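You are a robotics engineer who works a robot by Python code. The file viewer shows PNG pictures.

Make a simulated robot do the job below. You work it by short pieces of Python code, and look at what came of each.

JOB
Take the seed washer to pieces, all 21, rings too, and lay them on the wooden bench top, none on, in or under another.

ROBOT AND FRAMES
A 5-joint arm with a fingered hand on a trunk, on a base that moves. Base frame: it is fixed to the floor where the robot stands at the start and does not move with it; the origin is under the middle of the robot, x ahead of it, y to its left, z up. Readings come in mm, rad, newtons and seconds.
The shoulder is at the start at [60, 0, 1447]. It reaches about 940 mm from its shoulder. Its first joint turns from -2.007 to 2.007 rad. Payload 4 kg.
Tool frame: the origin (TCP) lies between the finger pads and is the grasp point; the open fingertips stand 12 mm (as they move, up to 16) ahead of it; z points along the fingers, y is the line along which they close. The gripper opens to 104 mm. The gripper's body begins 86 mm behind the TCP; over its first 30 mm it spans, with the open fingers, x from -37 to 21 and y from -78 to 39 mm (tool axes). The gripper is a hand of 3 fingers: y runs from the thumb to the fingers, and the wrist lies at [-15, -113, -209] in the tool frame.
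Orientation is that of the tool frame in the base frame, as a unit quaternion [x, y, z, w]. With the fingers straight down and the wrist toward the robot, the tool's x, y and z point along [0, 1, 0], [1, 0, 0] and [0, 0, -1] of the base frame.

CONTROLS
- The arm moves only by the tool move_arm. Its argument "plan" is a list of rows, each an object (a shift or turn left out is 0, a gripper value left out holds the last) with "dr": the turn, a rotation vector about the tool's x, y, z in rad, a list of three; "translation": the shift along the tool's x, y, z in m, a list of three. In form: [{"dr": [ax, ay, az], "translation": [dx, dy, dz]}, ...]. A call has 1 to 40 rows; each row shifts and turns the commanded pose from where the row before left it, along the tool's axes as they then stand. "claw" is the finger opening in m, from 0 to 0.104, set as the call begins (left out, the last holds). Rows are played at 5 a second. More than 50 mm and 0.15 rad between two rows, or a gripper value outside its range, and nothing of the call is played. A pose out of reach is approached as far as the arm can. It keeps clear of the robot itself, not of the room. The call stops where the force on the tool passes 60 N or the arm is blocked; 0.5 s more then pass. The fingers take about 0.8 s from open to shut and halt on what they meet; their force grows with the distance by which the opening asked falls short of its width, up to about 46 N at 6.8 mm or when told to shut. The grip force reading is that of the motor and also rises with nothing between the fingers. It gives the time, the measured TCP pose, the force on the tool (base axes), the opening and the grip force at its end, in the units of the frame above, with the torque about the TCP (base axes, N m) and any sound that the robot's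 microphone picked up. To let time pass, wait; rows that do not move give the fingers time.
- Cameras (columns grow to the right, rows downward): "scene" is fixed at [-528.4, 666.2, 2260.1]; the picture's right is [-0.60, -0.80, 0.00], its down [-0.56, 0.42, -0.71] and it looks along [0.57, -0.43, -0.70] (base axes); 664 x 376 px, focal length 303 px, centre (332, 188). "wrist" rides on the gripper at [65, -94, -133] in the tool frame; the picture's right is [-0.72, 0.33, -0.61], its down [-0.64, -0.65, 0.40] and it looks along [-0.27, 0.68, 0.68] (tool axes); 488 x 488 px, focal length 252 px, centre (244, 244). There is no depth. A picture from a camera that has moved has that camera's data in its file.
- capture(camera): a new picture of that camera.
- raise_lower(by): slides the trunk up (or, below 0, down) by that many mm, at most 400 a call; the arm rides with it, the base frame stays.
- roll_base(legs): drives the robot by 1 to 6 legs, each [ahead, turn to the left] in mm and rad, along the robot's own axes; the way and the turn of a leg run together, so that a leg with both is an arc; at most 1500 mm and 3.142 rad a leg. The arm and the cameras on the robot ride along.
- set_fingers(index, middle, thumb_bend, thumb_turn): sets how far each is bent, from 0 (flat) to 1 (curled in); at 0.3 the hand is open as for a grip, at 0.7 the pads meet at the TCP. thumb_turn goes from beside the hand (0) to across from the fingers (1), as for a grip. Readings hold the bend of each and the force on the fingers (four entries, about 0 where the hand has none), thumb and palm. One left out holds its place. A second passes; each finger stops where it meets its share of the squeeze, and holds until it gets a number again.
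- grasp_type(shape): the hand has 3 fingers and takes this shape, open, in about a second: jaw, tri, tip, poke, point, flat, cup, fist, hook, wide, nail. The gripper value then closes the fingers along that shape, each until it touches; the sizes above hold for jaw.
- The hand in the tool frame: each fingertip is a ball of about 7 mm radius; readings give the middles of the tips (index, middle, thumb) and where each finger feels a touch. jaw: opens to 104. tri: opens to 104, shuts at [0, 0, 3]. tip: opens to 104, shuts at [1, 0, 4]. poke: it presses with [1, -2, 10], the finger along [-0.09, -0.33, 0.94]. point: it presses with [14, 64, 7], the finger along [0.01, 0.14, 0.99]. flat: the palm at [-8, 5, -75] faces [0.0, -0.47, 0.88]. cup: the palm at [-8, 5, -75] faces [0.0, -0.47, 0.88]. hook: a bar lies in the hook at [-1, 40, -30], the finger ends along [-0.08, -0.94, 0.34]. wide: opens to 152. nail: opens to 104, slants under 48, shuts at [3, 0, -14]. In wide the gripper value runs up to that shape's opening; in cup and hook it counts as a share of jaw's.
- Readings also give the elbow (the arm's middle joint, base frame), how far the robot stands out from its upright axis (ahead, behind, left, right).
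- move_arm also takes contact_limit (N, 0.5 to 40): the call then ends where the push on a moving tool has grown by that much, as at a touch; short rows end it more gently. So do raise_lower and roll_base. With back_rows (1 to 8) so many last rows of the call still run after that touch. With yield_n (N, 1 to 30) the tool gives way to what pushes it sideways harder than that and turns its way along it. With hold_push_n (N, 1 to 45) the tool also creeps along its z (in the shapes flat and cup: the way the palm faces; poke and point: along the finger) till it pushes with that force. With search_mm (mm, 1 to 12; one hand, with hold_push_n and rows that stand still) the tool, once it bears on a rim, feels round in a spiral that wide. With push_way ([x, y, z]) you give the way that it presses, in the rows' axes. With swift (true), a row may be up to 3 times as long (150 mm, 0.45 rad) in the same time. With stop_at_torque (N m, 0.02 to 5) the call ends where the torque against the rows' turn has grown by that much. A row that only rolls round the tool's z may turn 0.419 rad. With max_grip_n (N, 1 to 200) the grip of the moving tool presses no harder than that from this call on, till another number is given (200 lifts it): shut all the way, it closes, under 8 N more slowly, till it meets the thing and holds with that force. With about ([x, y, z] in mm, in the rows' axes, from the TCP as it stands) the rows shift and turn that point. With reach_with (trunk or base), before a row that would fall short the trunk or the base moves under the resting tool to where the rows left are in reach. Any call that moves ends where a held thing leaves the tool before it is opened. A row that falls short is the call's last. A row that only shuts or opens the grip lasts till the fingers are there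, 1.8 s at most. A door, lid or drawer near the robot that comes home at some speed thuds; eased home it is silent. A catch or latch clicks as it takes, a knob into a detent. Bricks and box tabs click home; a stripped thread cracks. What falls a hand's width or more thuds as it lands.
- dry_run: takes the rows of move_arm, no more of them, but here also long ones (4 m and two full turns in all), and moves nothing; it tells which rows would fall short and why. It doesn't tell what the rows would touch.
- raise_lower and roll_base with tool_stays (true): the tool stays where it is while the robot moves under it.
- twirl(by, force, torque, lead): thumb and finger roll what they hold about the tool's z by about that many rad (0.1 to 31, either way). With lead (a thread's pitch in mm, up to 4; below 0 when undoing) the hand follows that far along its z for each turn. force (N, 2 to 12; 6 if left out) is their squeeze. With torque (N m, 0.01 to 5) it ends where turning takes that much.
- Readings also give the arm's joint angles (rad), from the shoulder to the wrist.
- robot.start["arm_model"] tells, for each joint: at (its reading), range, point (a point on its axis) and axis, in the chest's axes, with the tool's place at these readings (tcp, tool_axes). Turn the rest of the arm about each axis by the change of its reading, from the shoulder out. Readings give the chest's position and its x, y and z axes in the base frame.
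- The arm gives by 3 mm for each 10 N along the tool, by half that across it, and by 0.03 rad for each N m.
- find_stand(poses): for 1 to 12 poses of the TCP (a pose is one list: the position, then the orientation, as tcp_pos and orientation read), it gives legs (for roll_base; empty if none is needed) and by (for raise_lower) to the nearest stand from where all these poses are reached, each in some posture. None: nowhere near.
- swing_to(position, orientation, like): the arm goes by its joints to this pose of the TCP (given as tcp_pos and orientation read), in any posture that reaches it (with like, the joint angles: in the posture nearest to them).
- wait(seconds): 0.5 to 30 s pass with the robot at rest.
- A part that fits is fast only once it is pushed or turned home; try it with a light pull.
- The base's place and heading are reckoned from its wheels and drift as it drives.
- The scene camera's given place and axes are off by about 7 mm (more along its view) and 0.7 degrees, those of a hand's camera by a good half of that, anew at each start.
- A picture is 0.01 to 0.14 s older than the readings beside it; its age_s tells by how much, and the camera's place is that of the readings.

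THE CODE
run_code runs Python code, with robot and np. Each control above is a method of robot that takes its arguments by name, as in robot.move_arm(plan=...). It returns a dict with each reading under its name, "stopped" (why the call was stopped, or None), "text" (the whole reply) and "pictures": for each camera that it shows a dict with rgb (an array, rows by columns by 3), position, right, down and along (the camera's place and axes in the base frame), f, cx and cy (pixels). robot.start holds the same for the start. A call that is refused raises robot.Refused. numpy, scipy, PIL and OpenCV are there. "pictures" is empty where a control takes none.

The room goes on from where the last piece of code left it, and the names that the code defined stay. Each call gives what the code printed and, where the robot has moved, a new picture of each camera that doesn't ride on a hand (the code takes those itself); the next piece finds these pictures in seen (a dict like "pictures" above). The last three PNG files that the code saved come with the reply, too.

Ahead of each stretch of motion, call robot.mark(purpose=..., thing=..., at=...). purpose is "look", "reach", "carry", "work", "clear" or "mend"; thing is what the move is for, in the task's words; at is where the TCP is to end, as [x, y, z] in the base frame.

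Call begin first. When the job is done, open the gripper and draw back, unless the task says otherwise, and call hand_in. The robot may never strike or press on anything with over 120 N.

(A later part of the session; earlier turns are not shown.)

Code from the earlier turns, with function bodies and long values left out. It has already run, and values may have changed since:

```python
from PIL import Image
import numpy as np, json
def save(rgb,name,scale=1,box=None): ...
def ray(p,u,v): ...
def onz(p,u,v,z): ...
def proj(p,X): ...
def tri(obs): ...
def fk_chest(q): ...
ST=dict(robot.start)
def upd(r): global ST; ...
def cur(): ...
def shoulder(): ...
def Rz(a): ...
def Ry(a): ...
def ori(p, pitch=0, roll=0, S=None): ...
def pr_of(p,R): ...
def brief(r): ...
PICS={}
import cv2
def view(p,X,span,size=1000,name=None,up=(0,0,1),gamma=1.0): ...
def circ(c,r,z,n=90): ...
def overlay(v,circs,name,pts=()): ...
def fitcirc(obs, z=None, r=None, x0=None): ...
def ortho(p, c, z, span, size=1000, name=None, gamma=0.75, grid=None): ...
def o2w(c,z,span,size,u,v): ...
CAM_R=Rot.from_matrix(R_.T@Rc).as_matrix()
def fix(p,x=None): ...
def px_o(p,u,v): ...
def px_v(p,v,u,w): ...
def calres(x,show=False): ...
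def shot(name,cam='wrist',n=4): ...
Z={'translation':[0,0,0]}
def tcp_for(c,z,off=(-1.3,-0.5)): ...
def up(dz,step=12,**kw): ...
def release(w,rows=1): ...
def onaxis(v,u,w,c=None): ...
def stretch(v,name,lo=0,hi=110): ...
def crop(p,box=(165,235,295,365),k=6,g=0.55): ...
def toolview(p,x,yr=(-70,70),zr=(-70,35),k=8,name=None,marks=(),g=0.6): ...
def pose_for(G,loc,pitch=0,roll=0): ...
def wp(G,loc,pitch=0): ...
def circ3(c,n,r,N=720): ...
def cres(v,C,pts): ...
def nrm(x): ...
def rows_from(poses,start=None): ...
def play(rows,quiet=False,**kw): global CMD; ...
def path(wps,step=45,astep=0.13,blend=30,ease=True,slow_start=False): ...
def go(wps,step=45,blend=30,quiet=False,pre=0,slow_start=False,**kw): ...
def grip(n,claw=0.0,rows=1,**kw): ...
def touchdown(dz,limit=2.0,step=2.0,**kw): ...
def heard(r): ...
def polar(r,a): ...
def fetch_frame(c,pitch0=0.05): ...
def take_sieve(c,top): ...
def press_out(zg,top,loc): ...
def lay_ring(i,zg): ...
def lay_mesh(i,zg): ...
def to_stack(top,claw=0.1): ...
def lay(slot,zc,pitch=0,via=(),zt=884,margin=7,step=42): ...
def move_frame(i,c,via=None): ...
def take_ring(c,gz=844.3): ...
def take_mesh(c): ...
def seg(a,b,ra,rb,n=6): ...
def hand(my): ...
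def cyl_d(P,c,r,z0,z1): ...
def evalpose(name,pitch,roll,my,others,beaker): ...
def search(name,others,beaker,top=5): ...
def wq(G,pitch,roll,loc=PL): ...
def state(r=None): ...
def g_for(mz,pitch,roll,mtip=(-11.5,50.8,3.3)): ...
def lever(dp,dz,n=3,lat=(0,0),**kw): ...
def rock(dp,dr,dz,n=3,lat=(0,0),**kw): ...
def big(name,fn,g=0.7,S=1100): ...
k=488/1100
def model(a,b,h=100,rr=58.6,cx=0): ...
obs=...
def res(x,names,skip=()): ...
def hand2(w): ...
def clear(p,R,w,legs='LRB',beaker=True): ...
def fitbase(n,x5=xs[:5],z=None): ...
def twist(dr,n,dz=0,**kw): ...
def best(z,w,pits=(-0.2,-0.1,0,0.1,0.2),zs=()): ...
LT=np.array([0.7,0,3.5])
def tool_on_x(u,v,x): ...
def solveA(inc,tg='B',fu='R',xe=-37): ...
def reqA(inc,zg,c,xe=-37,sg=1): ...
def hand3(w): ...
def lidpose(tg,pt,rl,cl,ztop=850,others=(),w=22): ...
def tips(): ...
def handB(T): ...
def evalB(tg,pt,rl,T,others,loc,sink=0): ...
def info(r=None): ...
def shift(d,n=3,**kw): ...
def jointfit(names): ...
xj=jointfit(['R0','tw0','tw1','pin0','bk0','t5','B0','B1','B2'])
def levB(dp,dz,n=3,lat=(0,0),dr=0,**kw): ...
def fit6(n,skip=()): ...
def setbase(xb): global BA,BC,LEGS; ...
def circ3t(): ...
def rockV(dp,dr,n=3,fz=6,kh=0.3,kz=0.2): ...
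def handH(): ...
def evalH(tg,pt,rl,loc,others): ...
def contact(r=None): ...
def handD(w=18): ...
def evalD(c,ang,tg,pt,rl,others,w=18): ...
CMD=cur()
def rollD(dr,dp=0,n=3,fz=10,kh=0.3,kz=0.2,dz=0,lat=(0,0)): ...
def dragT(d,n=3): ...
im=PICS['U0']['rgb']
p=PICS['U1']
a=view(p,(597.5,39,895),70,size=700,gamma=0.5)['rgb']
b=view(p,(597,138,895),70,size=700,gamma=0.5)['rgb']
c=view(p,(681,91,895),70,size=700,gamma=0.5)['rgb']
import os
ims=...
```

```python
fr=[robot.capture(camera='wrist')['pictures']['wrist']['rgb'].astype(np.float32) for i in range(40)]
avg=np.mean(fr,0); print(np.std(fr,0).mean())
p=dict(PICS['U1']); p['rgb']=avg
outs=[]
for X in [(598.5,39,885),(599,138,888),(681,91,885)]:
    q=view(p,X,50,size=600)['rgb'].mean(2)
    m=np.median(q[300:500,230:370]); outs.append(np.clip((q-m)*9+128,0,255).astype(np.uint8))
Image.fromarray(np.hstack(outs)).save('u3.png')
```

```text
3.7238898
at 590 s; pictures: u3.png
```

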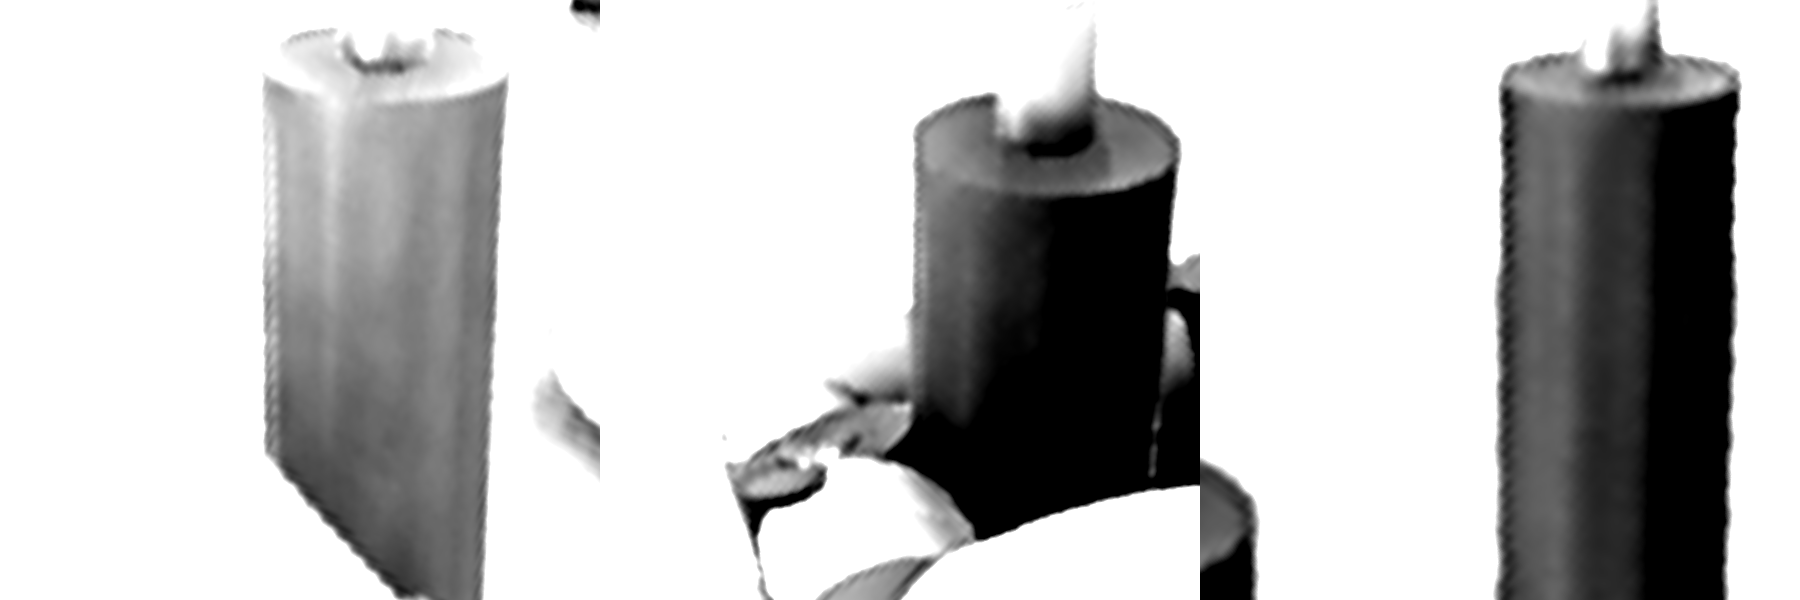

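```python
print(CMD[0],cur()[0],pr_of(*CMD))
robot.mark(purpose='clear',thing='leg',at=[600,140,945])
p,R=cur()
r=play(rows_from([(p,R)])+[Z]*2,claw=0.055)
CMD=cur(); print(pr_of(*CMD),CMD[0])
shot('U2','wrist'); big('U2','u4.png')
```

```text
[618.691 147.951 867.779] [616.3 147.7 865.1] (np.float64(0.7177661886183696), np.float64(1.4807178356380912))
{'time_s': 591.1, 'stopped': None, 'tcp_pos': [616.2, 147.8, 863.6], 'contact_force': [-0.1, 0.2, -0.2], 'ft_torque': [-0.02, -0.01, -0.01], 'gripper_width': 43.5, 'grip_force': 0.0, 'finger forces': [0.0, 0.0, 0.1, 0.0, 0.0, 0.1]}
   err [-0.1  0.1 -1.5] tips [[7.5, 33.0, 3.8], [-8.9, 31.7, 3.9], [0.2, -33.8, 2.6]] touch None 
(np.float64(0.7093946991752752), np.float64(1.483817644977689)) [616.2 147.8 863.6]
at 591 s; pictures: scene, u4.png
```

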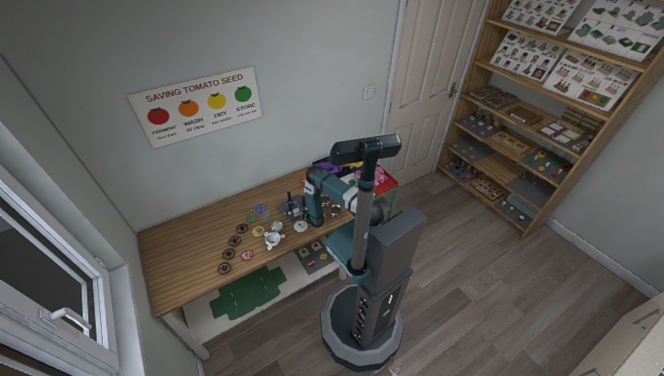

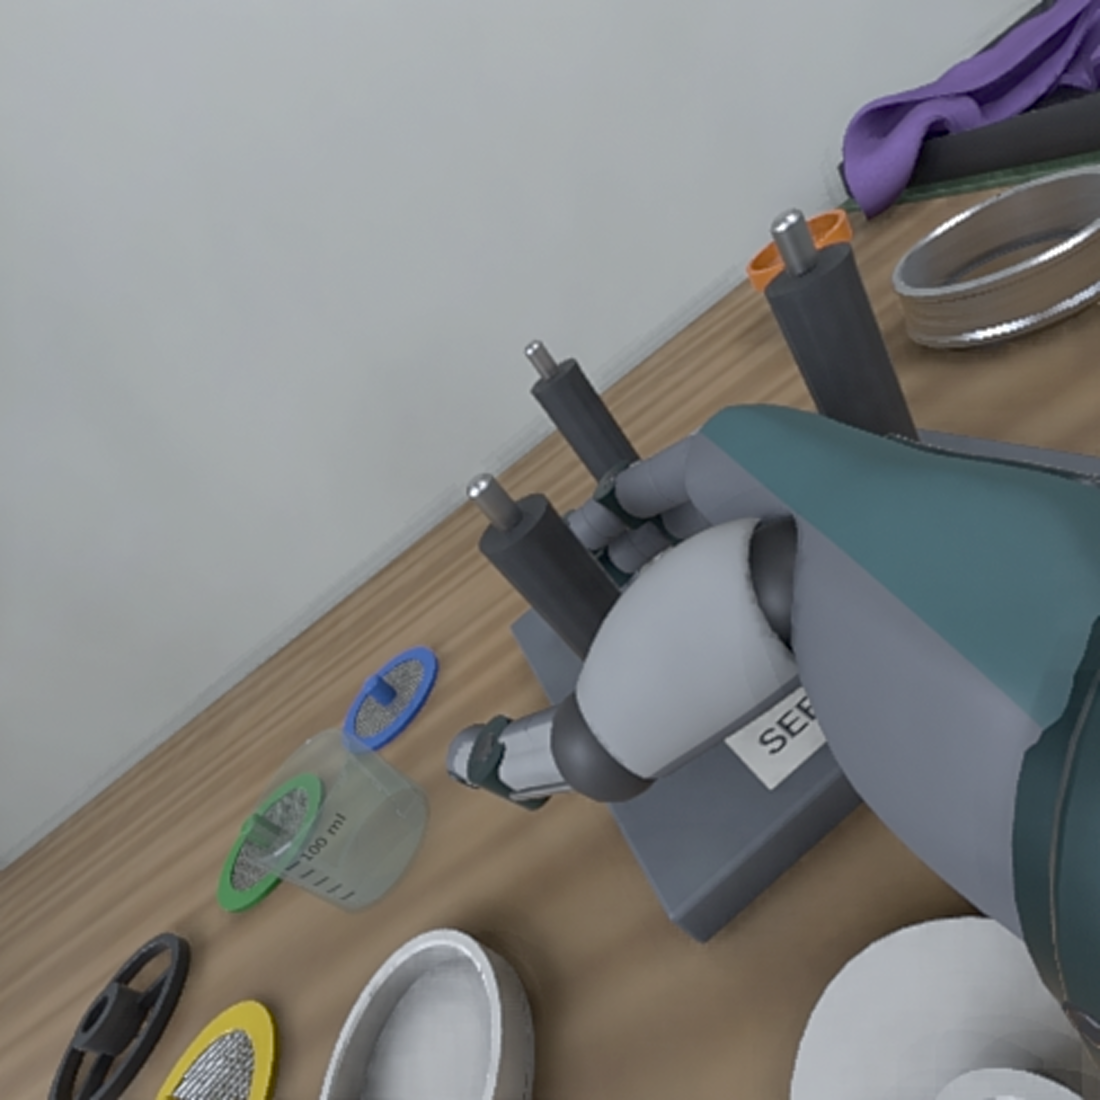

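```python
robot.mark(purpose='reach',thing='leg',at=[599,138,935])
r=go([[612,146,940,0.68,1.42],[602,140,955,0.3,0.65],wq([599,138,936],0,0,LT)],blend=25)
r=upd(robot.grasp_type(shape='tip'))
CMD=cur()
shot('U3','wrist',n=8); big('U3','u5.png')
print(obs.keys()); print(list(obs.items())[-1])
```

```text
{'time_s': 594.8, 'stopped': None, 'tcp_pos': [599.3, 136.3, 939.2], 'contact_force': [0.0, 0.2, -0.1], 'ft_torque': [0.02, 0.02, -0.04], 'gripper_width': 54.5, 'grip_force': 0.1, 'finger forces': [0.0, 0.0, 0.0, 0.1, 0.0, 0.0]}
   err [ 0.145 -1.017 -0.3  ] tips [[5.9, 35.0, 3.8], [-11.2, 33.4, 4.7], [-0.3, -35.4, 2.7]] touch None 
dict_keys(['R0', 'lev1', 'lev3', 'tw0', 'tw1', 'pin0', 'bk0', 't5', 'B1', 'B2', 'B0', 'B3', 'B4', 'B6', 'V0', 'V1', 'H5', 'H7', 'D0', 'D1', 'D2'])
('D2', {'FL': (647, 885), 'FR': (984, 313), 'pL': (325, 588), 'pB': (367, 386), 'pR': (509, 213)})
at 596 s; pictures: scene, u5.png
```

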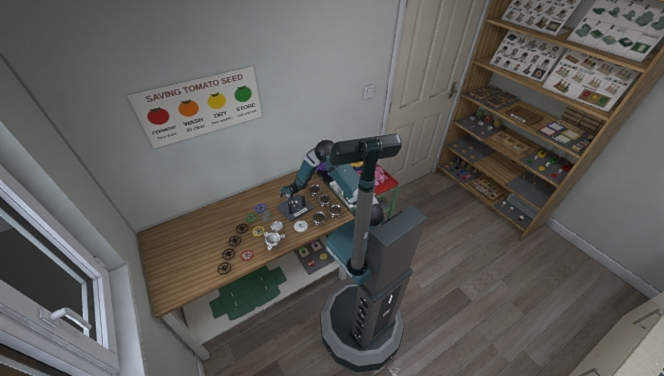

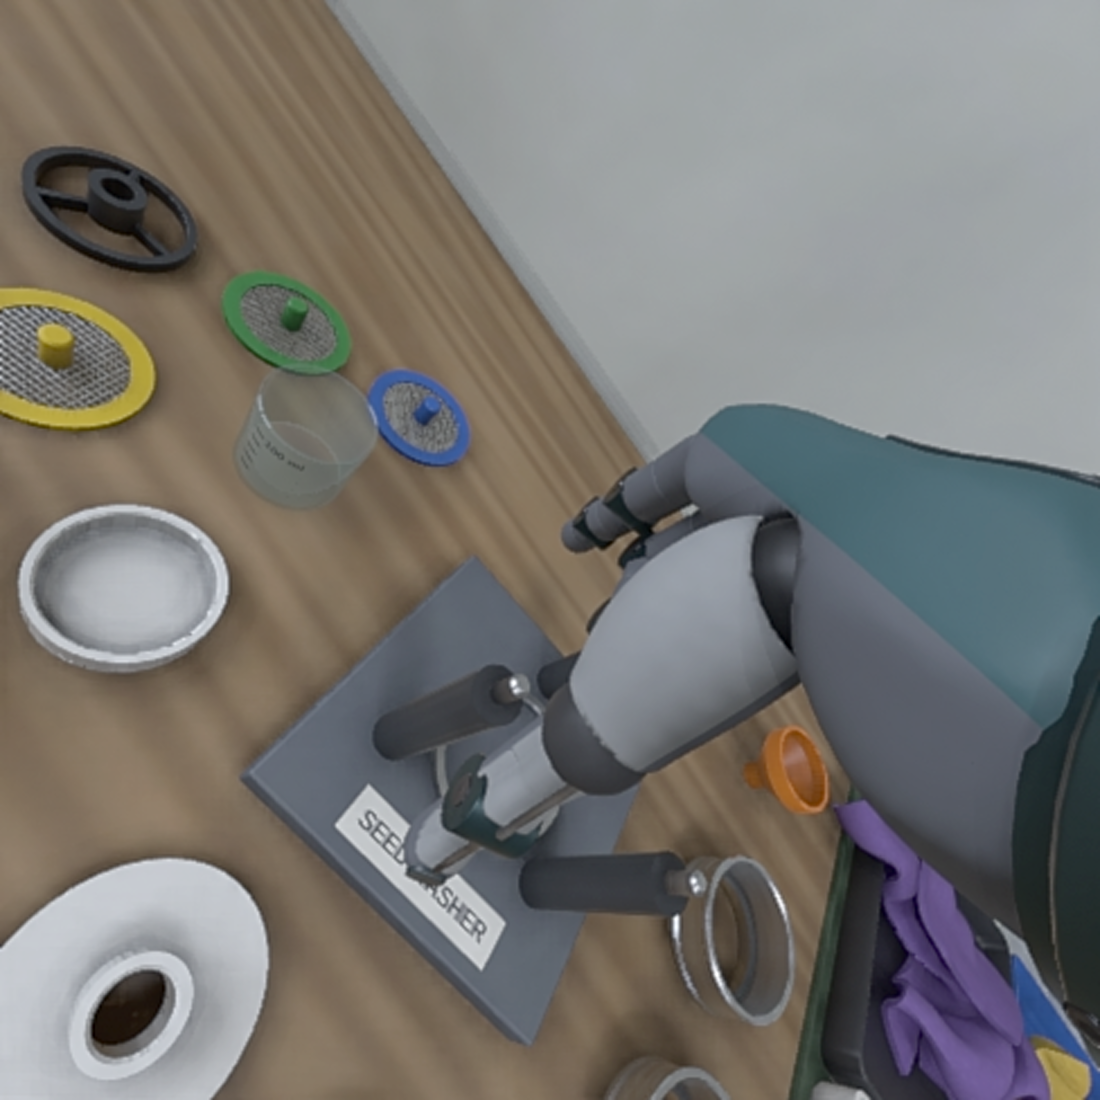

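```python
obs['U3']=dict(FL=(244,777),FR=(531,1044),BL=(475,557),pL=(520,685),pR=(698,881))
xb=fitbase('U3',xj[:5]); setbase(xb)
print(tri([(PICS['U3'],520*k,685*k),(PICS['U2'],478*k,484*k)]), tri([(PICS['U3'],698*k,881*k),(PICS['U2'],786*k,218*k)]))
print(ST['text'])
view(PICS['U3'],(598,138,830),60,size=800,name='u6.png',gamma=0.5);
```

```text
[629.412  78.551 824.249   0.045] [ 3.2 -0.8 -0.8  0.4 -2.6 -2.3 -1.8  0.4  1.2  1.5]
FL [548.13  156.776 824.249]
FR [555.548  -6.714 824.249]
BL [703.275 163.816 824.249]
BR [710.694   0.326 824.249]
pL [598.364 126.441 922.328]
pR [602.829  28.046 922.328]
pB [685.811  81.11  922.328]
{'L': array([598.364, 126.441]), 'R': array([602.829,  28.046]), 'B': array([685.811,  81.11 ])} [629.001  78.532] 0.04534374728514565
(array([602.381, 125.468, 916.894]), [1.2, 1.2]) (array([607.417,  23.71 , 916.259]), [0.7, 0.7])
time_s: 595.7
tcp_pos: [599.3, 136.4, 939.1]
orientation: [0.625, 0.781, -0.001, -0.001]
contact_force: [0.3, 0.4, 0.4]
ft_torque: [-0.02, 0.04, 0.01]
gripper_width: 103.0
grip_force: 0.1
shape: tip
bend: [0.31, 0.91, 0.33, 0.97]
finger forces: [0.0, 0.0, 0.0, 0.0, 0.1, 0.0]
fingertips: [[0.8, 58.2, 3.2], [-8.8, -4.5, -43.2], [0.0, -57.8, 1.8]]
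joint angles: [-0.22, 0.761, 0.0, 1.948, 0.0, -0.209, 0.0]
elbow: [314.4, 58.1, 1455.5]
trunk travel left (down, up): [-748.0, 242.0]
robot x, y, heading: [-3.3, -3.2, 0.001]
stands out: [666.0, 286.0, 326.0, 326.0]
chest position: [0.8, -0.1, 1235.6]
chest axes: [[1.0, 0.0, 0.0], [0.0, 1.0, -0.0001], [0.0, 0.0001, 1.0]]
at 596 s; pictures: u6.png
```

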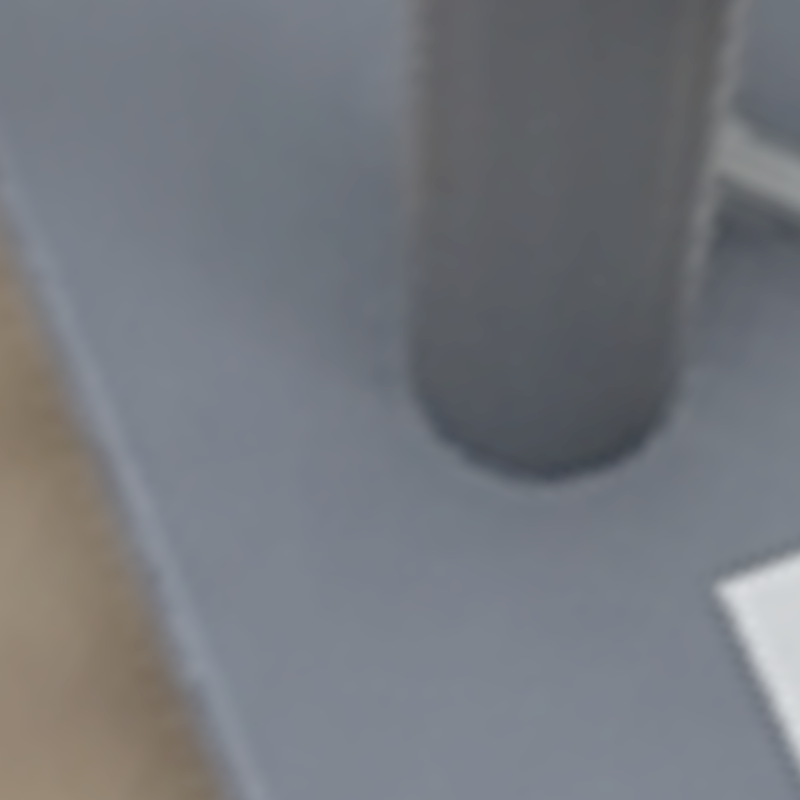

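```python
Lp=onz(PICS['U3'],520*k,685*k,918.5); print(Lp)
G=np.array([600.5,125.5,890])
robot.mark(purpose='reach',thing='leg',at=G.tolist())
r=go([wq([G[0],G[1],922],0,0,LT),wq(G,0,0,LT)],step=25,blend=8,claw=0.036,max_grip_n=8)
LQ=np.array(LT); info()
shot('U4','wrist',n=8); big('U4','u7.png')
```

```text
[601.777 124.75  918.5  ]
{'time_s': 597.0, 'stopped': None, 'tcp_pos': [600.4, 125.7, 895.4], 'contact_force': [-0.6, -0.3, 1.1], 'ft_torque': [0.03, 0.01, -0.01], 'gripper_width': 41.1, 'grip_force': 1.7, 'finger forces': [0.1, 0.1, 0.1, 0.0, 0.0, 0.0]}
   err [-0.239  0.886  1.9  ] tips [[0.3, 27.0, 3.8], [-8.9, -4.1, -48.8], [0.2, -27.2, 2.5]] touch None 
pinch [600.2 126.4 891.9] pr [-0.004 -0.004] F [-0.6, -0.3, 1.1] T [0.03, 0.01, -0.01] ff [0.1, 0.1, 0.1, 0.0, 0.0, 0.0] [] 
    tips [[626.8, 131.5, 891.5], [598.4, 116.2, 944.2], [573.7, 120.3, 893.0]] [[0.3, 27.0, 3.8], [-8.9, -4.1, -48.8], [0.2, -27.2, 2.5]] [0.55, 0.94, 0.54, 1.0]
at 597 s; pictures: scene, u7.png
```

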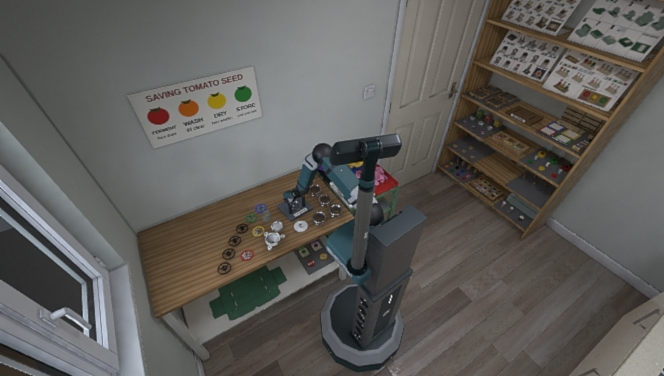

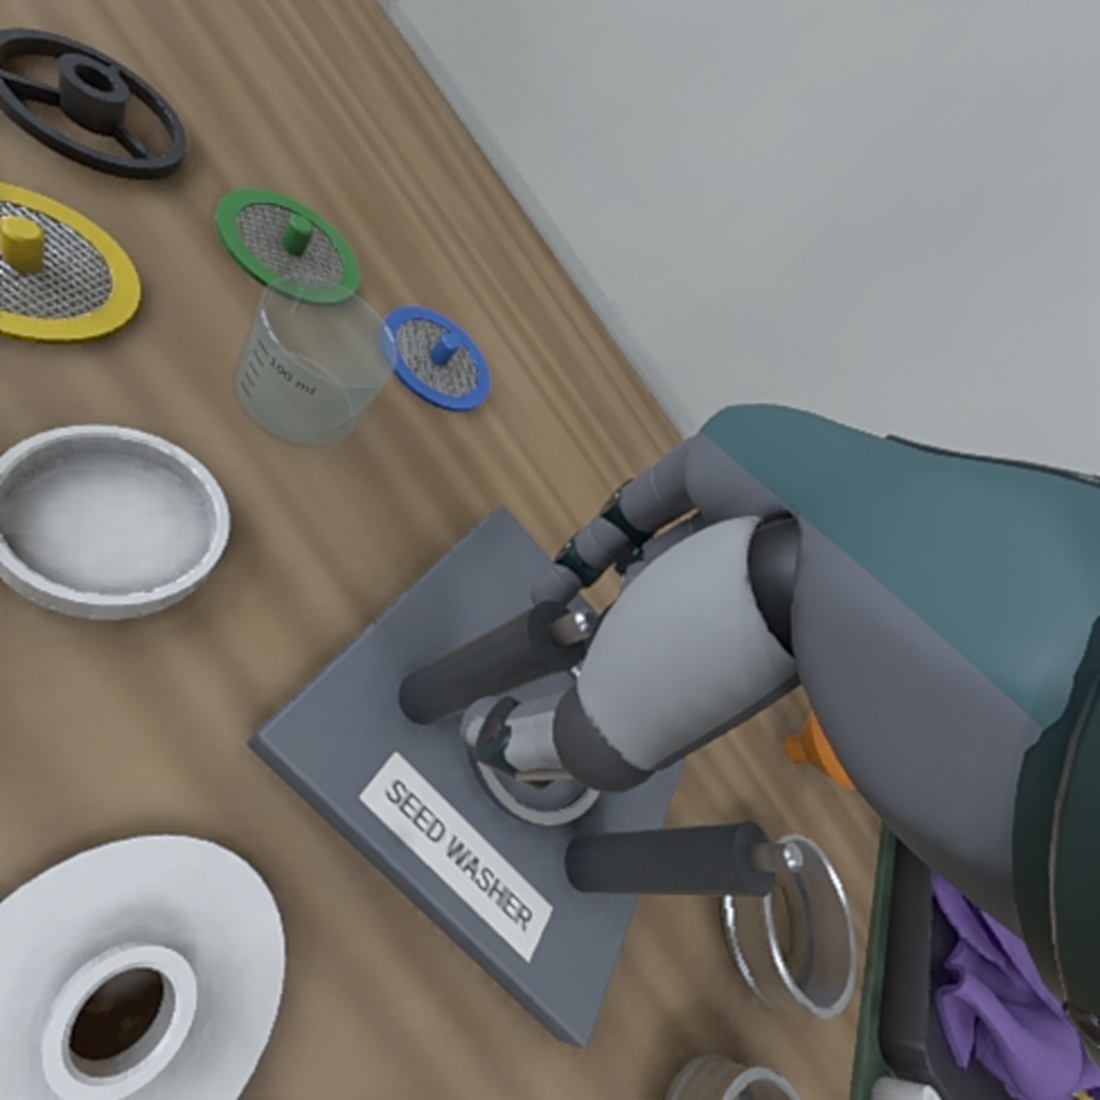

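```python
def avgshot(n=40):
    L=[robot.capture(camera='wrist') for i in range(n+1)][1:]
    upd(L[-1])
    p=dict(L[-1]['pictures']['wrist']); p['rgb']=np.mean([l['pictures']['wrist']['rgb'].astype(np.float32) for l in L],0).astype(np.float32)
    return fix(p)
A0=avgshot(50)
p,R=cur(); print(p,ST['time_s'])
X=onz(PICS['U4'],583*k,621*k,918.5); print(X,R.T@(X-p))
print(tri([(PICS['U3'],520*k,685*k),(PICS['U2'],478*k,484*k),(PICS['U4'],583*k,621*k)]))
print(ST['fingertips'])
```

```text
[600.4 125.7 895.4] 597.0
[600.849 124.264 918.5  ] [ -1.52    0.046 -23.099]
(array([601.882, 124.987, 917.317]), [0.8, 1.7, 1.1])
[[0.3, 27.0, 3.8], [-8.9, -4.1, -48.8], [0.2, -27.2, 2.5]]
at 597 s; pictures: none, as the robot has not moved
```

```python
robot.mark(purpose='work',thing='leg',at=[601,125,894])
CMD=cur()
p,R=CMD
r=play(rows_from([(p+R@np.array([-1.3,0.3,1.5]),R)]),claw=0.0,max_grip_n=10,quiet=True)
info(r); print(r['touch'] if 'touch' in r else None)
A0=avgshot(50)
try:
    r=upd(robot.twirl(by=-12,force=12)); print(r['text'])
except robot.Refused as e: print('refused',e)
A1=avgshot(50)
PICS['A0']=A0; PICS['A1']=A1
ims=[view(A,(601,125,865),130,size=800,gamma=1)['rgb'] for A in (A0,A1)]
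Image.fromarray((255*(np.clip(np.hstack(ims),0,255)/255)**0.6).astype(np.uint8)).save('u8.png')
```

```text
pinch [601.5 125.5 889.8] pr [-0.005 -0.004] F [1.6, -0.1, 0.2] T [0.0, 0.02, 0.0] ff [0.9, 0.0, 0.0, 0.1, 0.0, 0.0] [] 
    tips [[620.0, 129.1, 889.5], [599.5, 114.9, 940.8], [581.5, 120.4, 890.3]] [[0.5, 18.8, 3.7], [-9.4, -4.4, -47.4], [-0.2, -20.7, 3.1]] [0.6, 0.93, 0.6, 1.0]
[[0.1, 12.4, 4.3], None, None]
time_s: 605.0
tcp_pos: [601.8, 124.7, 893.3]
orientation: [0.632, 0.775, -0.002, 0.0]
contact_force: [-0.6, -0.1, -0.4]
ft_torque: [0.0, -0.03, 0.01]
gripper_width: 23.8
grip_force: 0.0
shape: tip
bend: [0.58, 0.88, 0.65, 1.0]
finger forces: [0.0, 0.1, 0.1, 0.0, 0.0, 0.0]
fingertips: [[7.1, 21.7, 4.7], [-10.5, -2.3, -40.5], [-6.7, -18.7, 3.0]]
joint angles: [-0.199, 0.878, 0.0, 1.913, 0.0, -0.291, -0.003]
elbow: [338.3, 54.8, 1423.7]
trunk travel left (down, up): [-748.0, 242.0]
robot x, y, heading: [-3.3, -3.2, 0.001]
stands out: [651.0, 286.0, 326.0, 326.0]
chest position: [0.8, -0.1, 1235.6]
chest axes: [[1.0, -0.0002, 0.0], [0.0002, 1.0, -0.0001], [0.0, 0.0001, 1.0]]
fingers rolled: -1.309
strokes: 3
stopped: it turns too hard, or the strokes slip, at about 0.19 N m
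at 605 s; pictures: scene, u8.png
```

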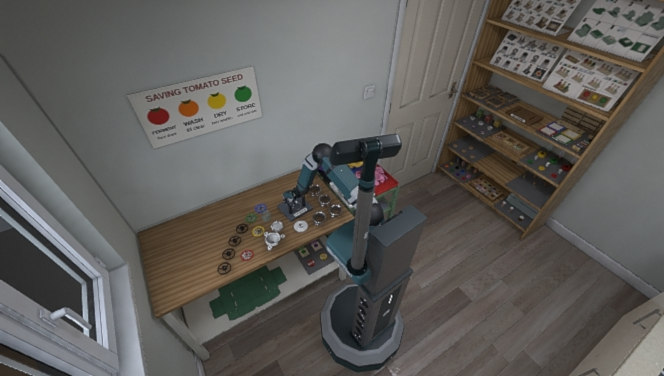

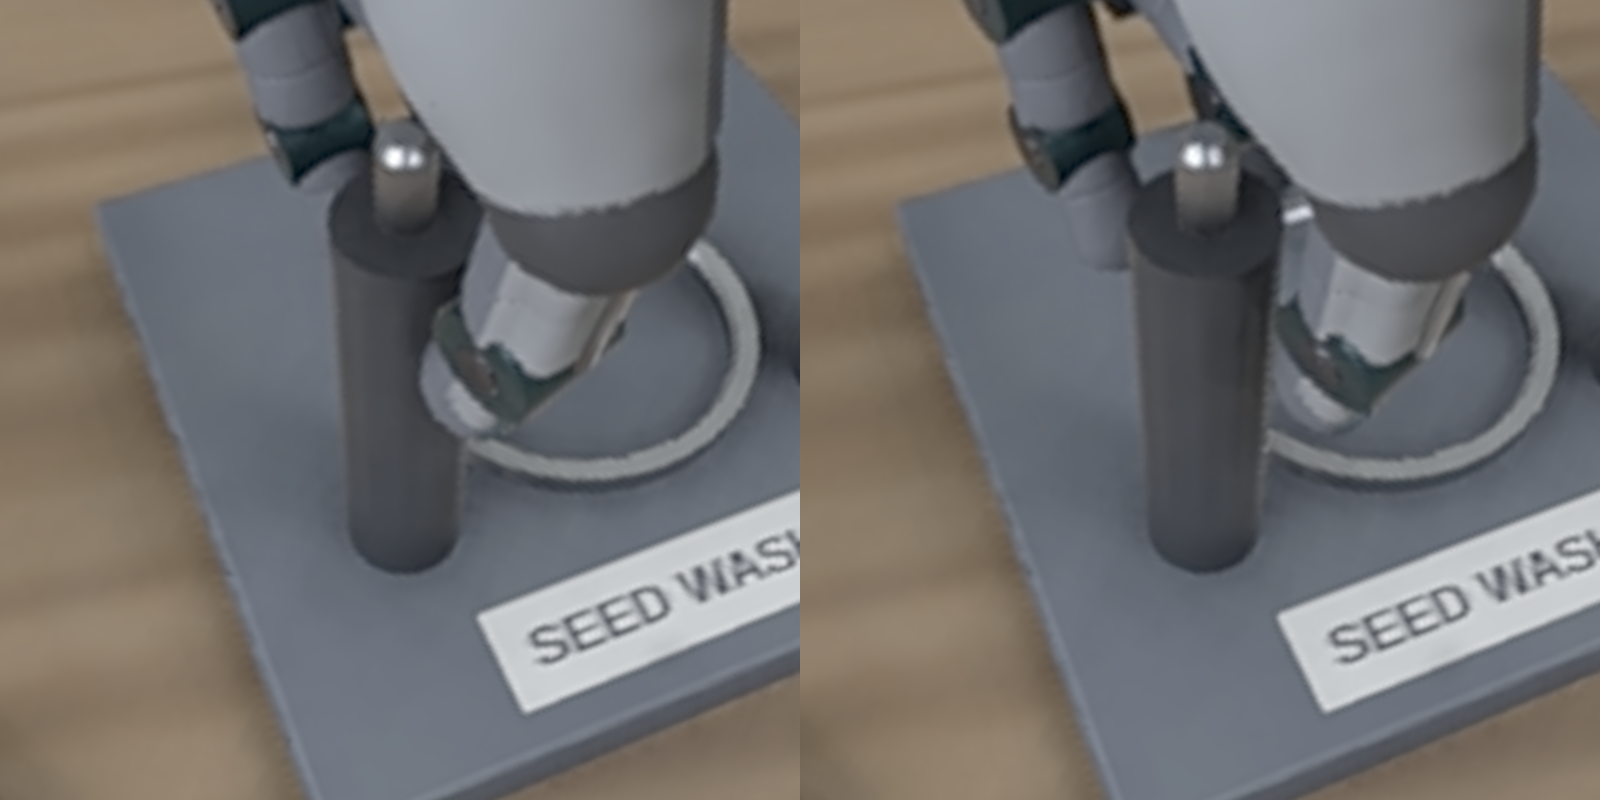

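```python
S=shot('U0','scene',n=30)
print(S['position'],S['along'])
for nm,(u,v) in dict(shelfL=(1306/3,519/3),shelfRf=(1566/3,716/3),shelfRb=(1642/3,668/3),doorL=(1195/3,562/3),benchleg=(1025/3,838/3),cab=(1700/3,1125/3)).items(): print(nm,onz(S,u,v,0))
for nm,(u,v,z) in dict(cartFR=(1196/3,550/3,800),cartFL=(1125/3,585/3,800),benchFL=(468/3,948/3,800),benchBL=(413/3,698/3,800)).items(): print(nm,onz(S,u,v,z))
im=S['rgb'][0:130,460:664]; Image.fromarray(cv2.resize(im,None,fx=9,fy=9,interpolation=cv2.INTER_LANCZOS4)).save('u9.png')
```

```text
[-528.4  666.2 2260.1] [ 0.573 -0.426 -0.7  ]
shelfL [  821.995 -1781.768     0.   ]
shelfRf [ -239.59  -1703.192     0.   ]
shelfRb [ -283.982 -2075.297     0.   ]
doorL [  906.286 -1282.246     0.   ]
benchleg [ 420.33  -136.779    0.   ]
cab [-996.42  -897.987    0.   ]
cartFR [ 425.471 -623.336  800.   ]
cartFL [ 439.684 -413.31   800.   ]
benchFL [465.177 982.997 800.   ]
benchBL [1053.251  939.989  800.   ]
at 605 s; pictures: u9.png
```

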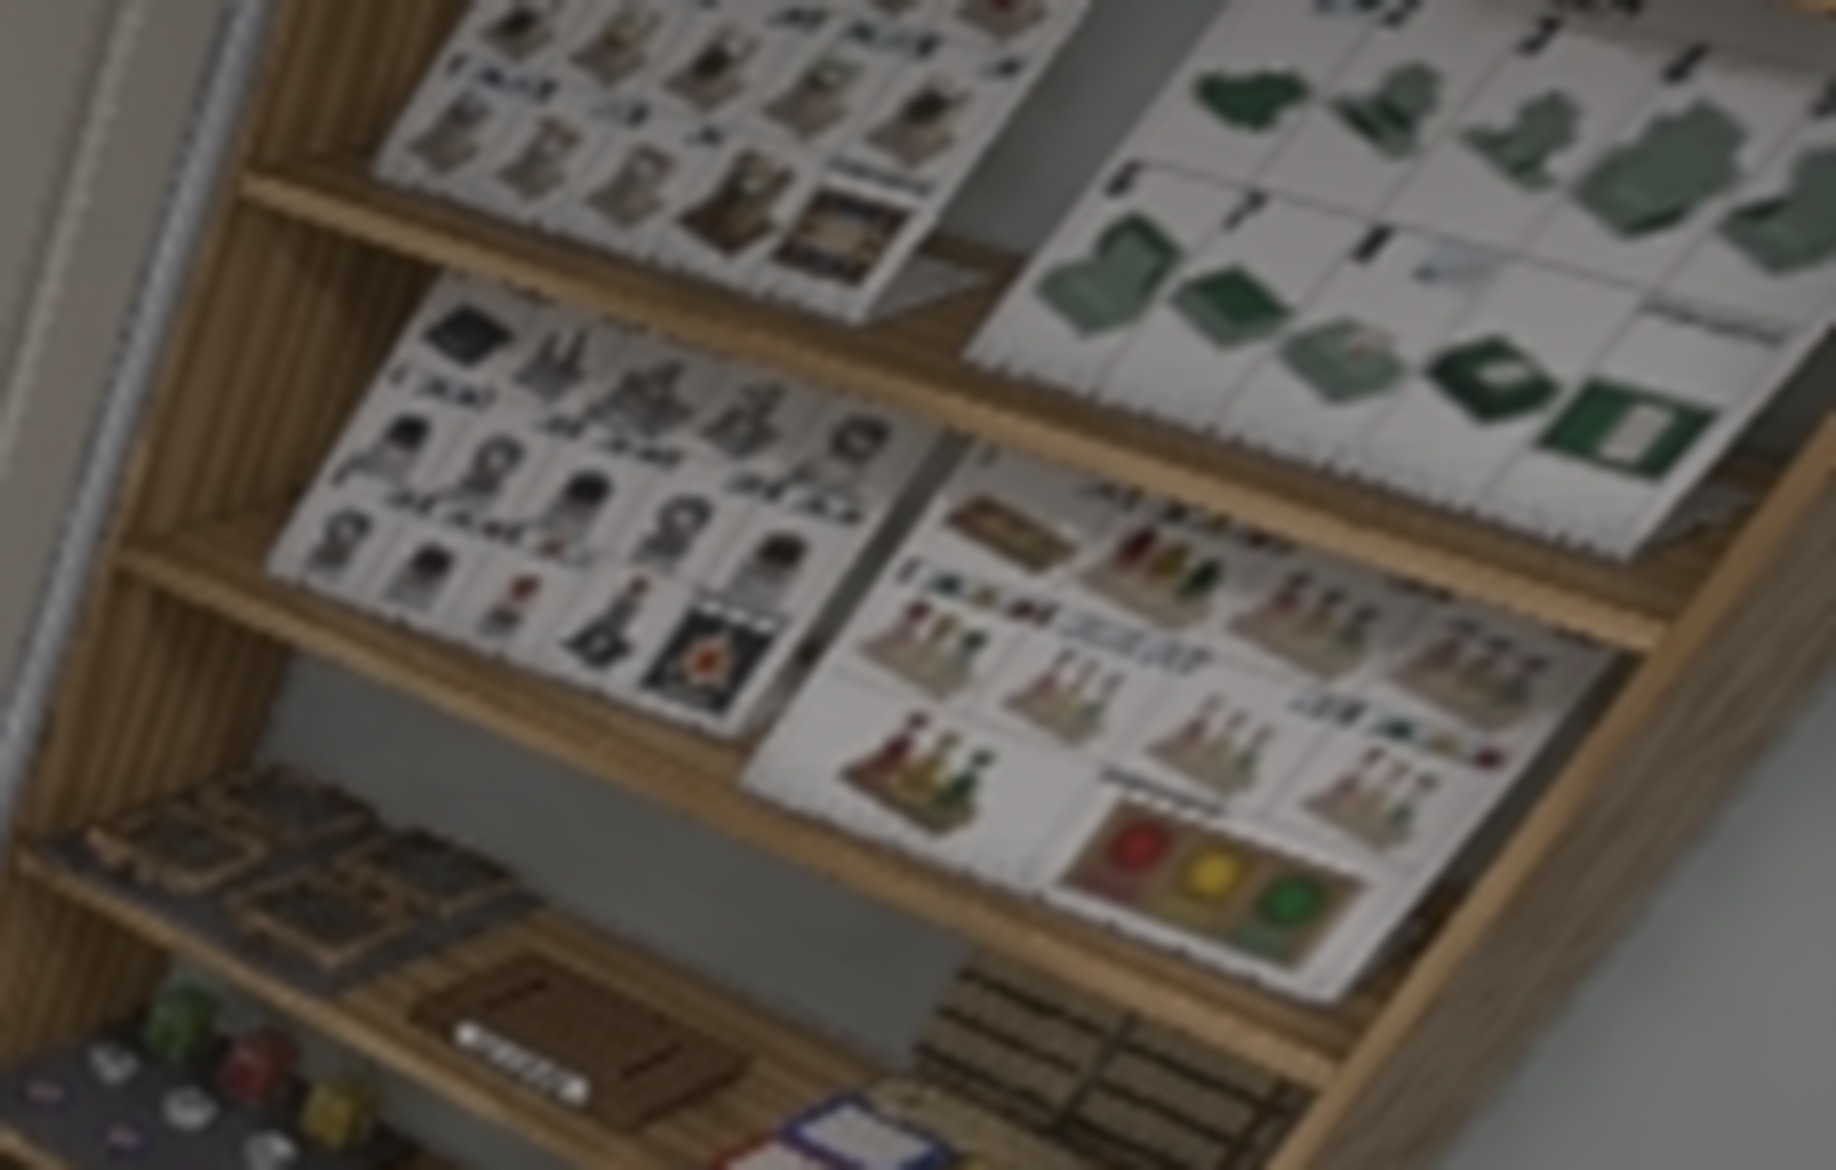

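```python
def px(u,v): return 460+u/9, v/9
def ony(p,u,v,y):
    o,d=ray(p,u,v); return o+d*(y-o[1])/d[1]
A=onz(S,1306/3,519/3,0); B=onz(S,1566/3,716/3,0)
nrm=np.cross(B-A,[0,0,1.]); nrm/=np.linalg.norm(nrm); print(nrm)
def onpl(u,v,off=0):
    o,d=ray(S,u,v); return o+d*((A-o)@nrm+off)/(d@nrm)
for nm,uv in dict(shelfL=(118,555),shelfR=(1335,1068),upL=(243,180),upR=(1660,635),cardBL=(267,575),cardBR=(733,738),cardTL=(445,272),cardTR=(950,425),cell2=(555,365)).items():
    print(nm,onpl(*px(*uv)),onpl(*px(*uv),off=np.sign(nrm[1])*-40),onpl(*px(*uv),off=np.sign(nrm[1])*-100))
print(CAM_R)
```

```text
[ 0.074  0.997 -0.   ]
shelfL [  801.96  -1780.285  1248.925] [  824.686 -1822.077  1231.652] [  858.774 -1884.764  1205.742]
shelfR [ -230.603 -1703.857  1245.154] [ -225.516 -1744.343  1227.816] [ -217.886 -1805.072  1201.81 ]
upL [  798.939 -1780.062  1563.166] [  821.613 -1821.849  1551.26 ] [  855.624 -1884.531  1533.403]
upR [ -234.242 -1703.588  1551.253] [ -229.217 -1744.069  1539.144] [ -221.68  -1804.791  1520.981]
cardBL [  654.611 -1769.379  1281.353] [  674.82  -1810.984  1264.634] [  705.132 -1873.392  1239.555]
cardBR [  233.906 -1738.239  1299.038] [  246.928 -1779.312  1282.621] [  266.461 -1840.922  1257.996]
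cardTL [  599.21  -1765.278  1543.006] [  618.473 -1806.813  1530.756] [  647.366 -1869.116  1512.381]
cardTR [  197.412 -1735.538  1545.724] [  209.811 -1776.565  1533.521] [  228.409 -1838.106  1515.216]
cell2 [  484.67  -1756.8    1504.817] [  501.976 -1798.191  1491.915] [  527.934 -1860.276  1472.562]
[[-0.718 -0.642 -0.267]
 [ 0.329 -0.652  0.683]
 [-0.613  0.403  0.679]]
at 605 s; pictures: none, as the robot has not moved
```

```python
CMD=cur()
robot.mark(purpose='look',thing="seed washer's instruction card",at=[260,-1480,1310])
r=go([[601,125,950,0,0],[520,260,1310,0.25,0]],blend=30,claw=0.03)
print(r['joint angles'],r['stands out'])
r=upd(robot.roll_base(legs=[[0,-1.60],[960,0]])); print(r['text'])
CMD=cur()
shot('C0','wrist',n=12); big('C0','c0.png')
```

```text
{'time_s': 608.0, 'stopped': None, 'tcp_pos': [518.9, 262.5, 1309.8], 'contact_force': [-0.7, -0.6, 0.7], 'ft_torque': [0.0, -0.02, 0.0], 'gripper_width': 26.9, 'grip_force': 0.1, 'finger forces': [0.0, 0.0, 0.0, 0.1, 0.0, 0.1]}
   err [-1.1  2.5 -0.2] tips [[1.5, 21.6, 5.3], [-9.3, -3.7, -46.4], [-0.4, -23.3, 2.7]] touch None 
[-0.489, -0.049, 0.0, 1.979, 0.0, 0.316, 0.005] [559.0, 286.0, 326.0, 326.0]
time_s: 617.0
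tcp_pos: [191.3, -1488.1, 1310.6]
orientation: [0.968, 0.219, 0.028, 0.12]
contact_force: [0.3, 0.5, -0.1]
ft_torque: [0.0, 0.0, 0.03]
gripper_width: 26.9
grip_force: 0.0
shape: tip
bend: [0.58, 0.93, 0.6, 1.0]
finger forces: [0.0, 0.1, 0.0, 0.0, 0.0, 0.0]
fingertips: [[1.5, 21.6, 5.3], [-9.3, -3.7, -46.4], [-0.4, -23.3, 2.7]]
joint angles: [-0.489, -0.047, 0.0, 1.979, 0.0, 0.316, 0.005]
elbow: [-42.6, -1038.3, 1578.2]
trunk travel left (down, up): [-748.0, 242.0]
robot x, y, heading: [-44.9, -959.2, -1.61]
stands out: [558.0, 286.0, 326.0, 326.0]
chest position: [-47.8, -958.4, 1234.1]
chest axes: [[-0.0418, -0.9991, 0.0005], [0.9991, -0.0418, -0.0001], [0.0001, 0.0005, 1.0]]
at 617 s; pictures: scene, c0.png
```

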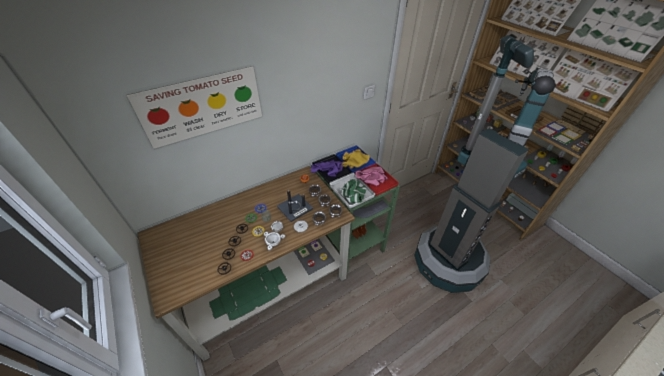

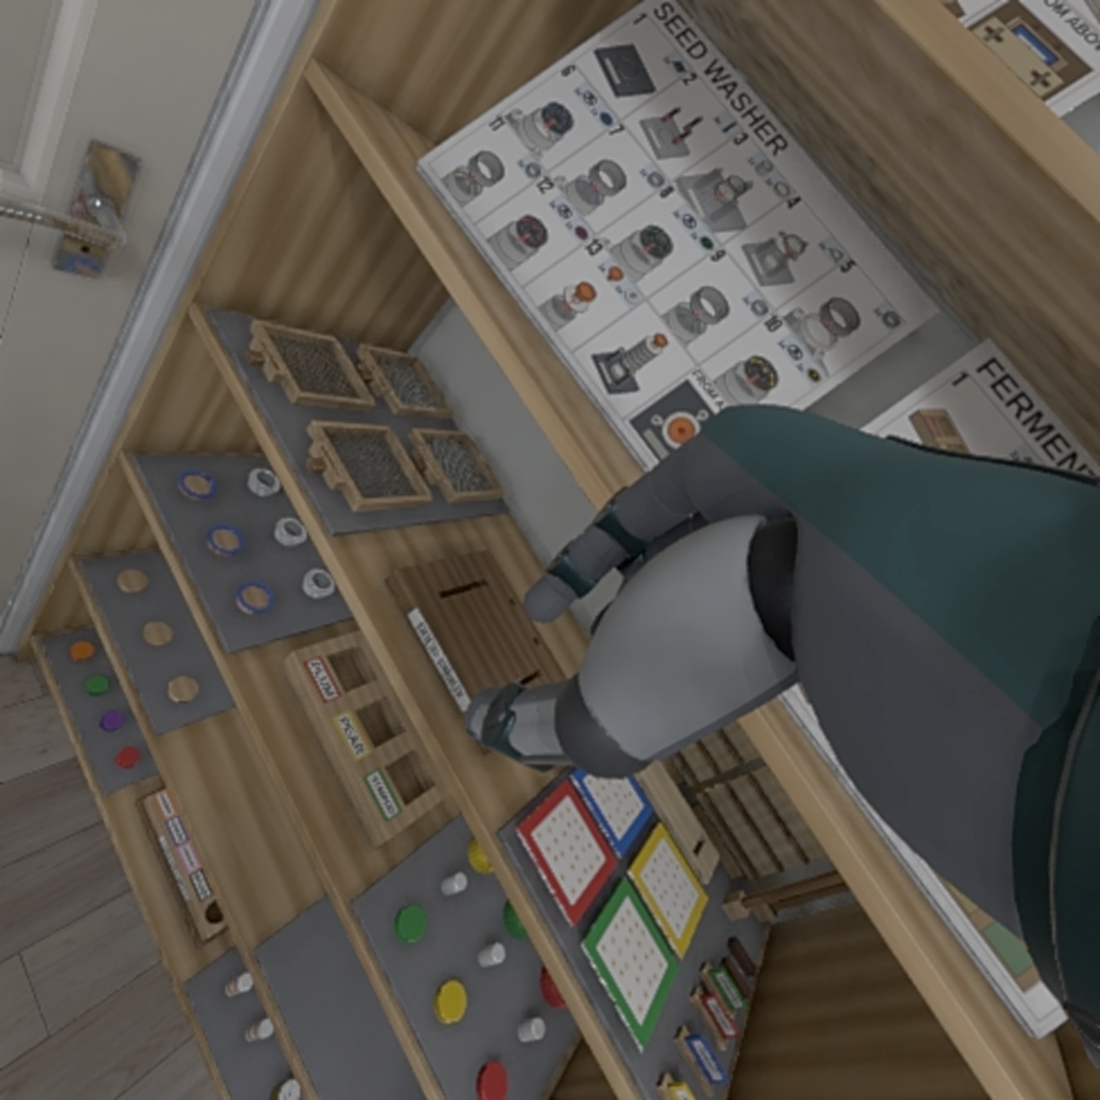

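```python
C1=avgshot(60); PICS['C1']=C1
cs=dict(BL=(418,163),TL=(657,-3),TR=(938,308))
pc=PICS['C0']
print(tri([(pc,418*k,163*k),(S,*px(267,575))]))
print(tri([(pc,665*k,135*k),(S,*px(555,365))]))
print(tri([(pc,312*k,62*k),(S,*px(118,555))]))
print(tri([(pc,626*k,70*k),(S,*px(470,335))]))
print(tri([(pc,682*k,430*k),(S,*px(705,660))]))
X=tri([(pc,665*k,135*k),(S,*px(555,365))])[0]
q=view(C1,X,260,size=1300)['rgb']
Image.fromarray((255*(np.clip(q/160,0,1))**0.9).astype(np.uint8)).save('c1.png')
```

```text
(array([  736.399, -1949.597,  1222.425]), [12.9, 12.9])
(array([  557.594, -1988.205,  1441.788]), [22.8, 22.8])
(array([  849.349, -1873.06 ,  1221.108]), [9.8, 9.8])
(array([  639.757, -1991.625,  1448.309]), [23.1, 23.1])
(array([  251.15 , -1683.492,  1355.678]), [14.1, 14.1])
at 617 s; pictures: c1.png
```

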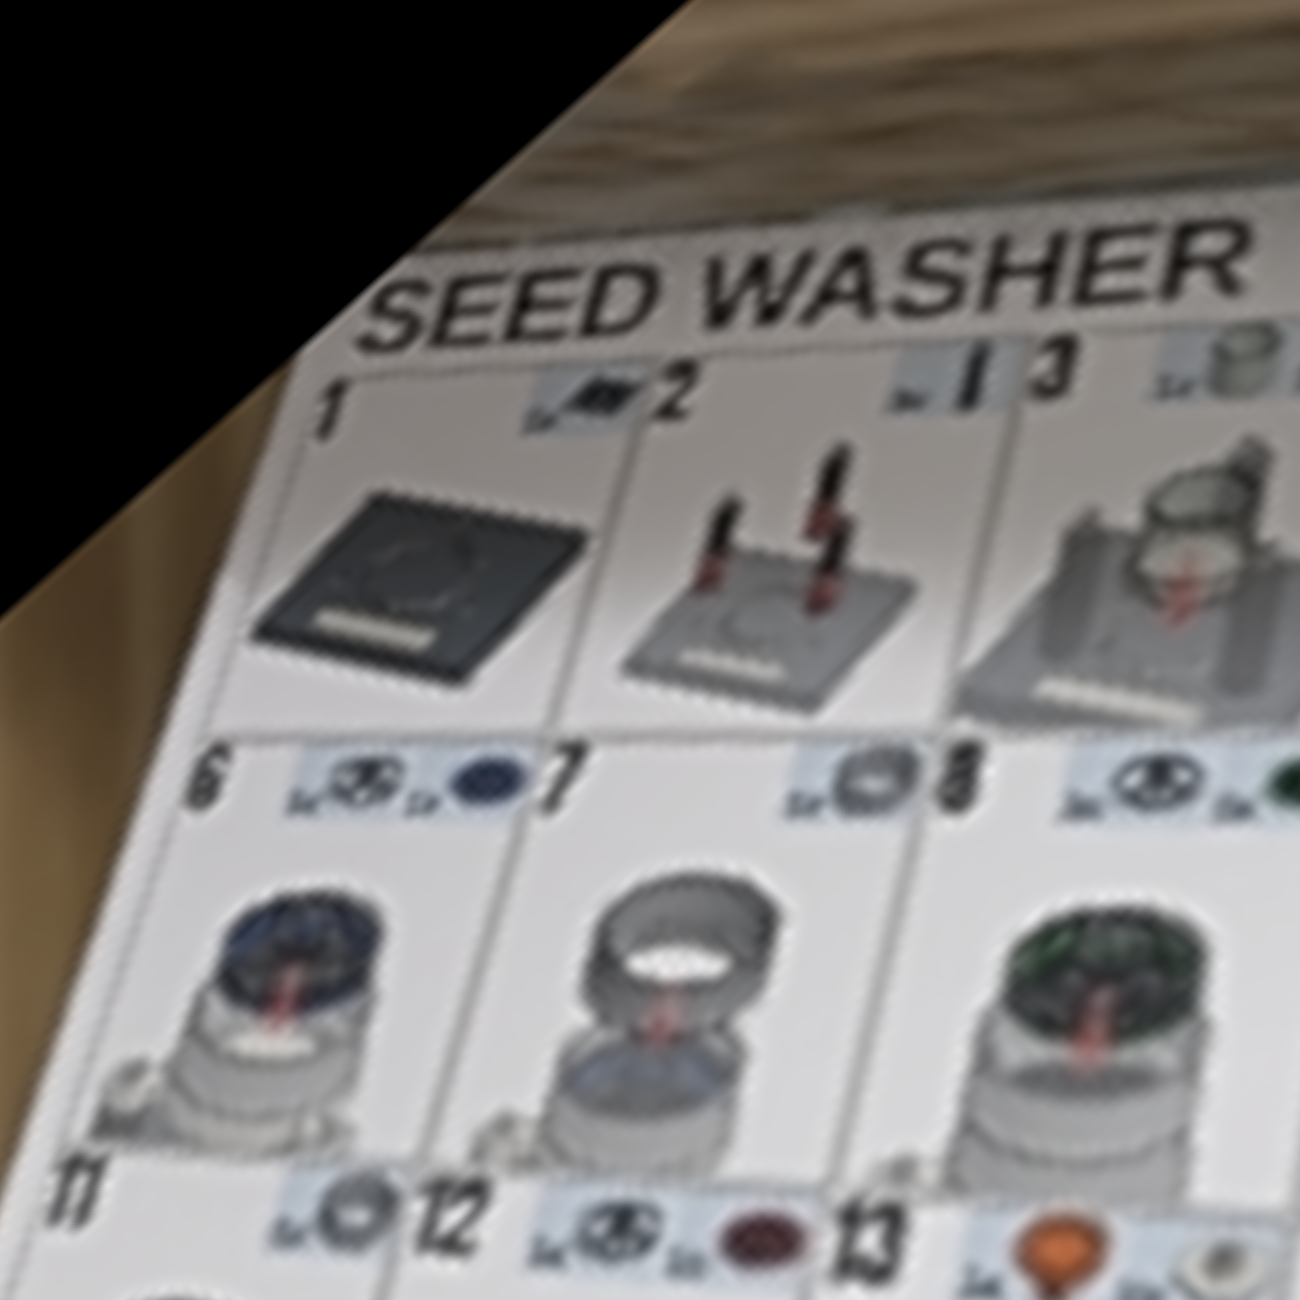

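```python
for tgt in ([400,-1660,1335,0.3,0],[390,-1640,1335,0.3,0],[380,-1620,1335,0.3,0]):
    rows=path([tgt]); d=robot.dry_run(plan=rows); print(tgt,d['text'][:300])
print(PICS['C0']['position'])
```

```text
[400, -1660, 1335, 0.3, 0] every row is in reach
fingertips at the last pose, as now bent (base frame): [[413.0, -1678.0, 1337.0], [382.0, -1651.0, 1379.0], [388.0, -1643.0, 1325.0]]
[390, -1640, 1335, 0.3, 0] every row is in reach
fingertips at the last pose, as now bent (base frame): [[403.0, -1658.0, 1337.0], [372.0, -1631.0, 1379.0], [378.0, -1623.0, 1325.0]]
[380, -1620, 1335, 0.3, 0] every row is in reach
fingertips at the last pose, as now bent (base frame): [[393.0, -1638.0, 1337.0], [362.0, -1611.0, 1379.0], [368.0, -1603.0, 1325.0]]
[  192.661 -1343.831  1416.014]
at 617 s; pictures: scene
```

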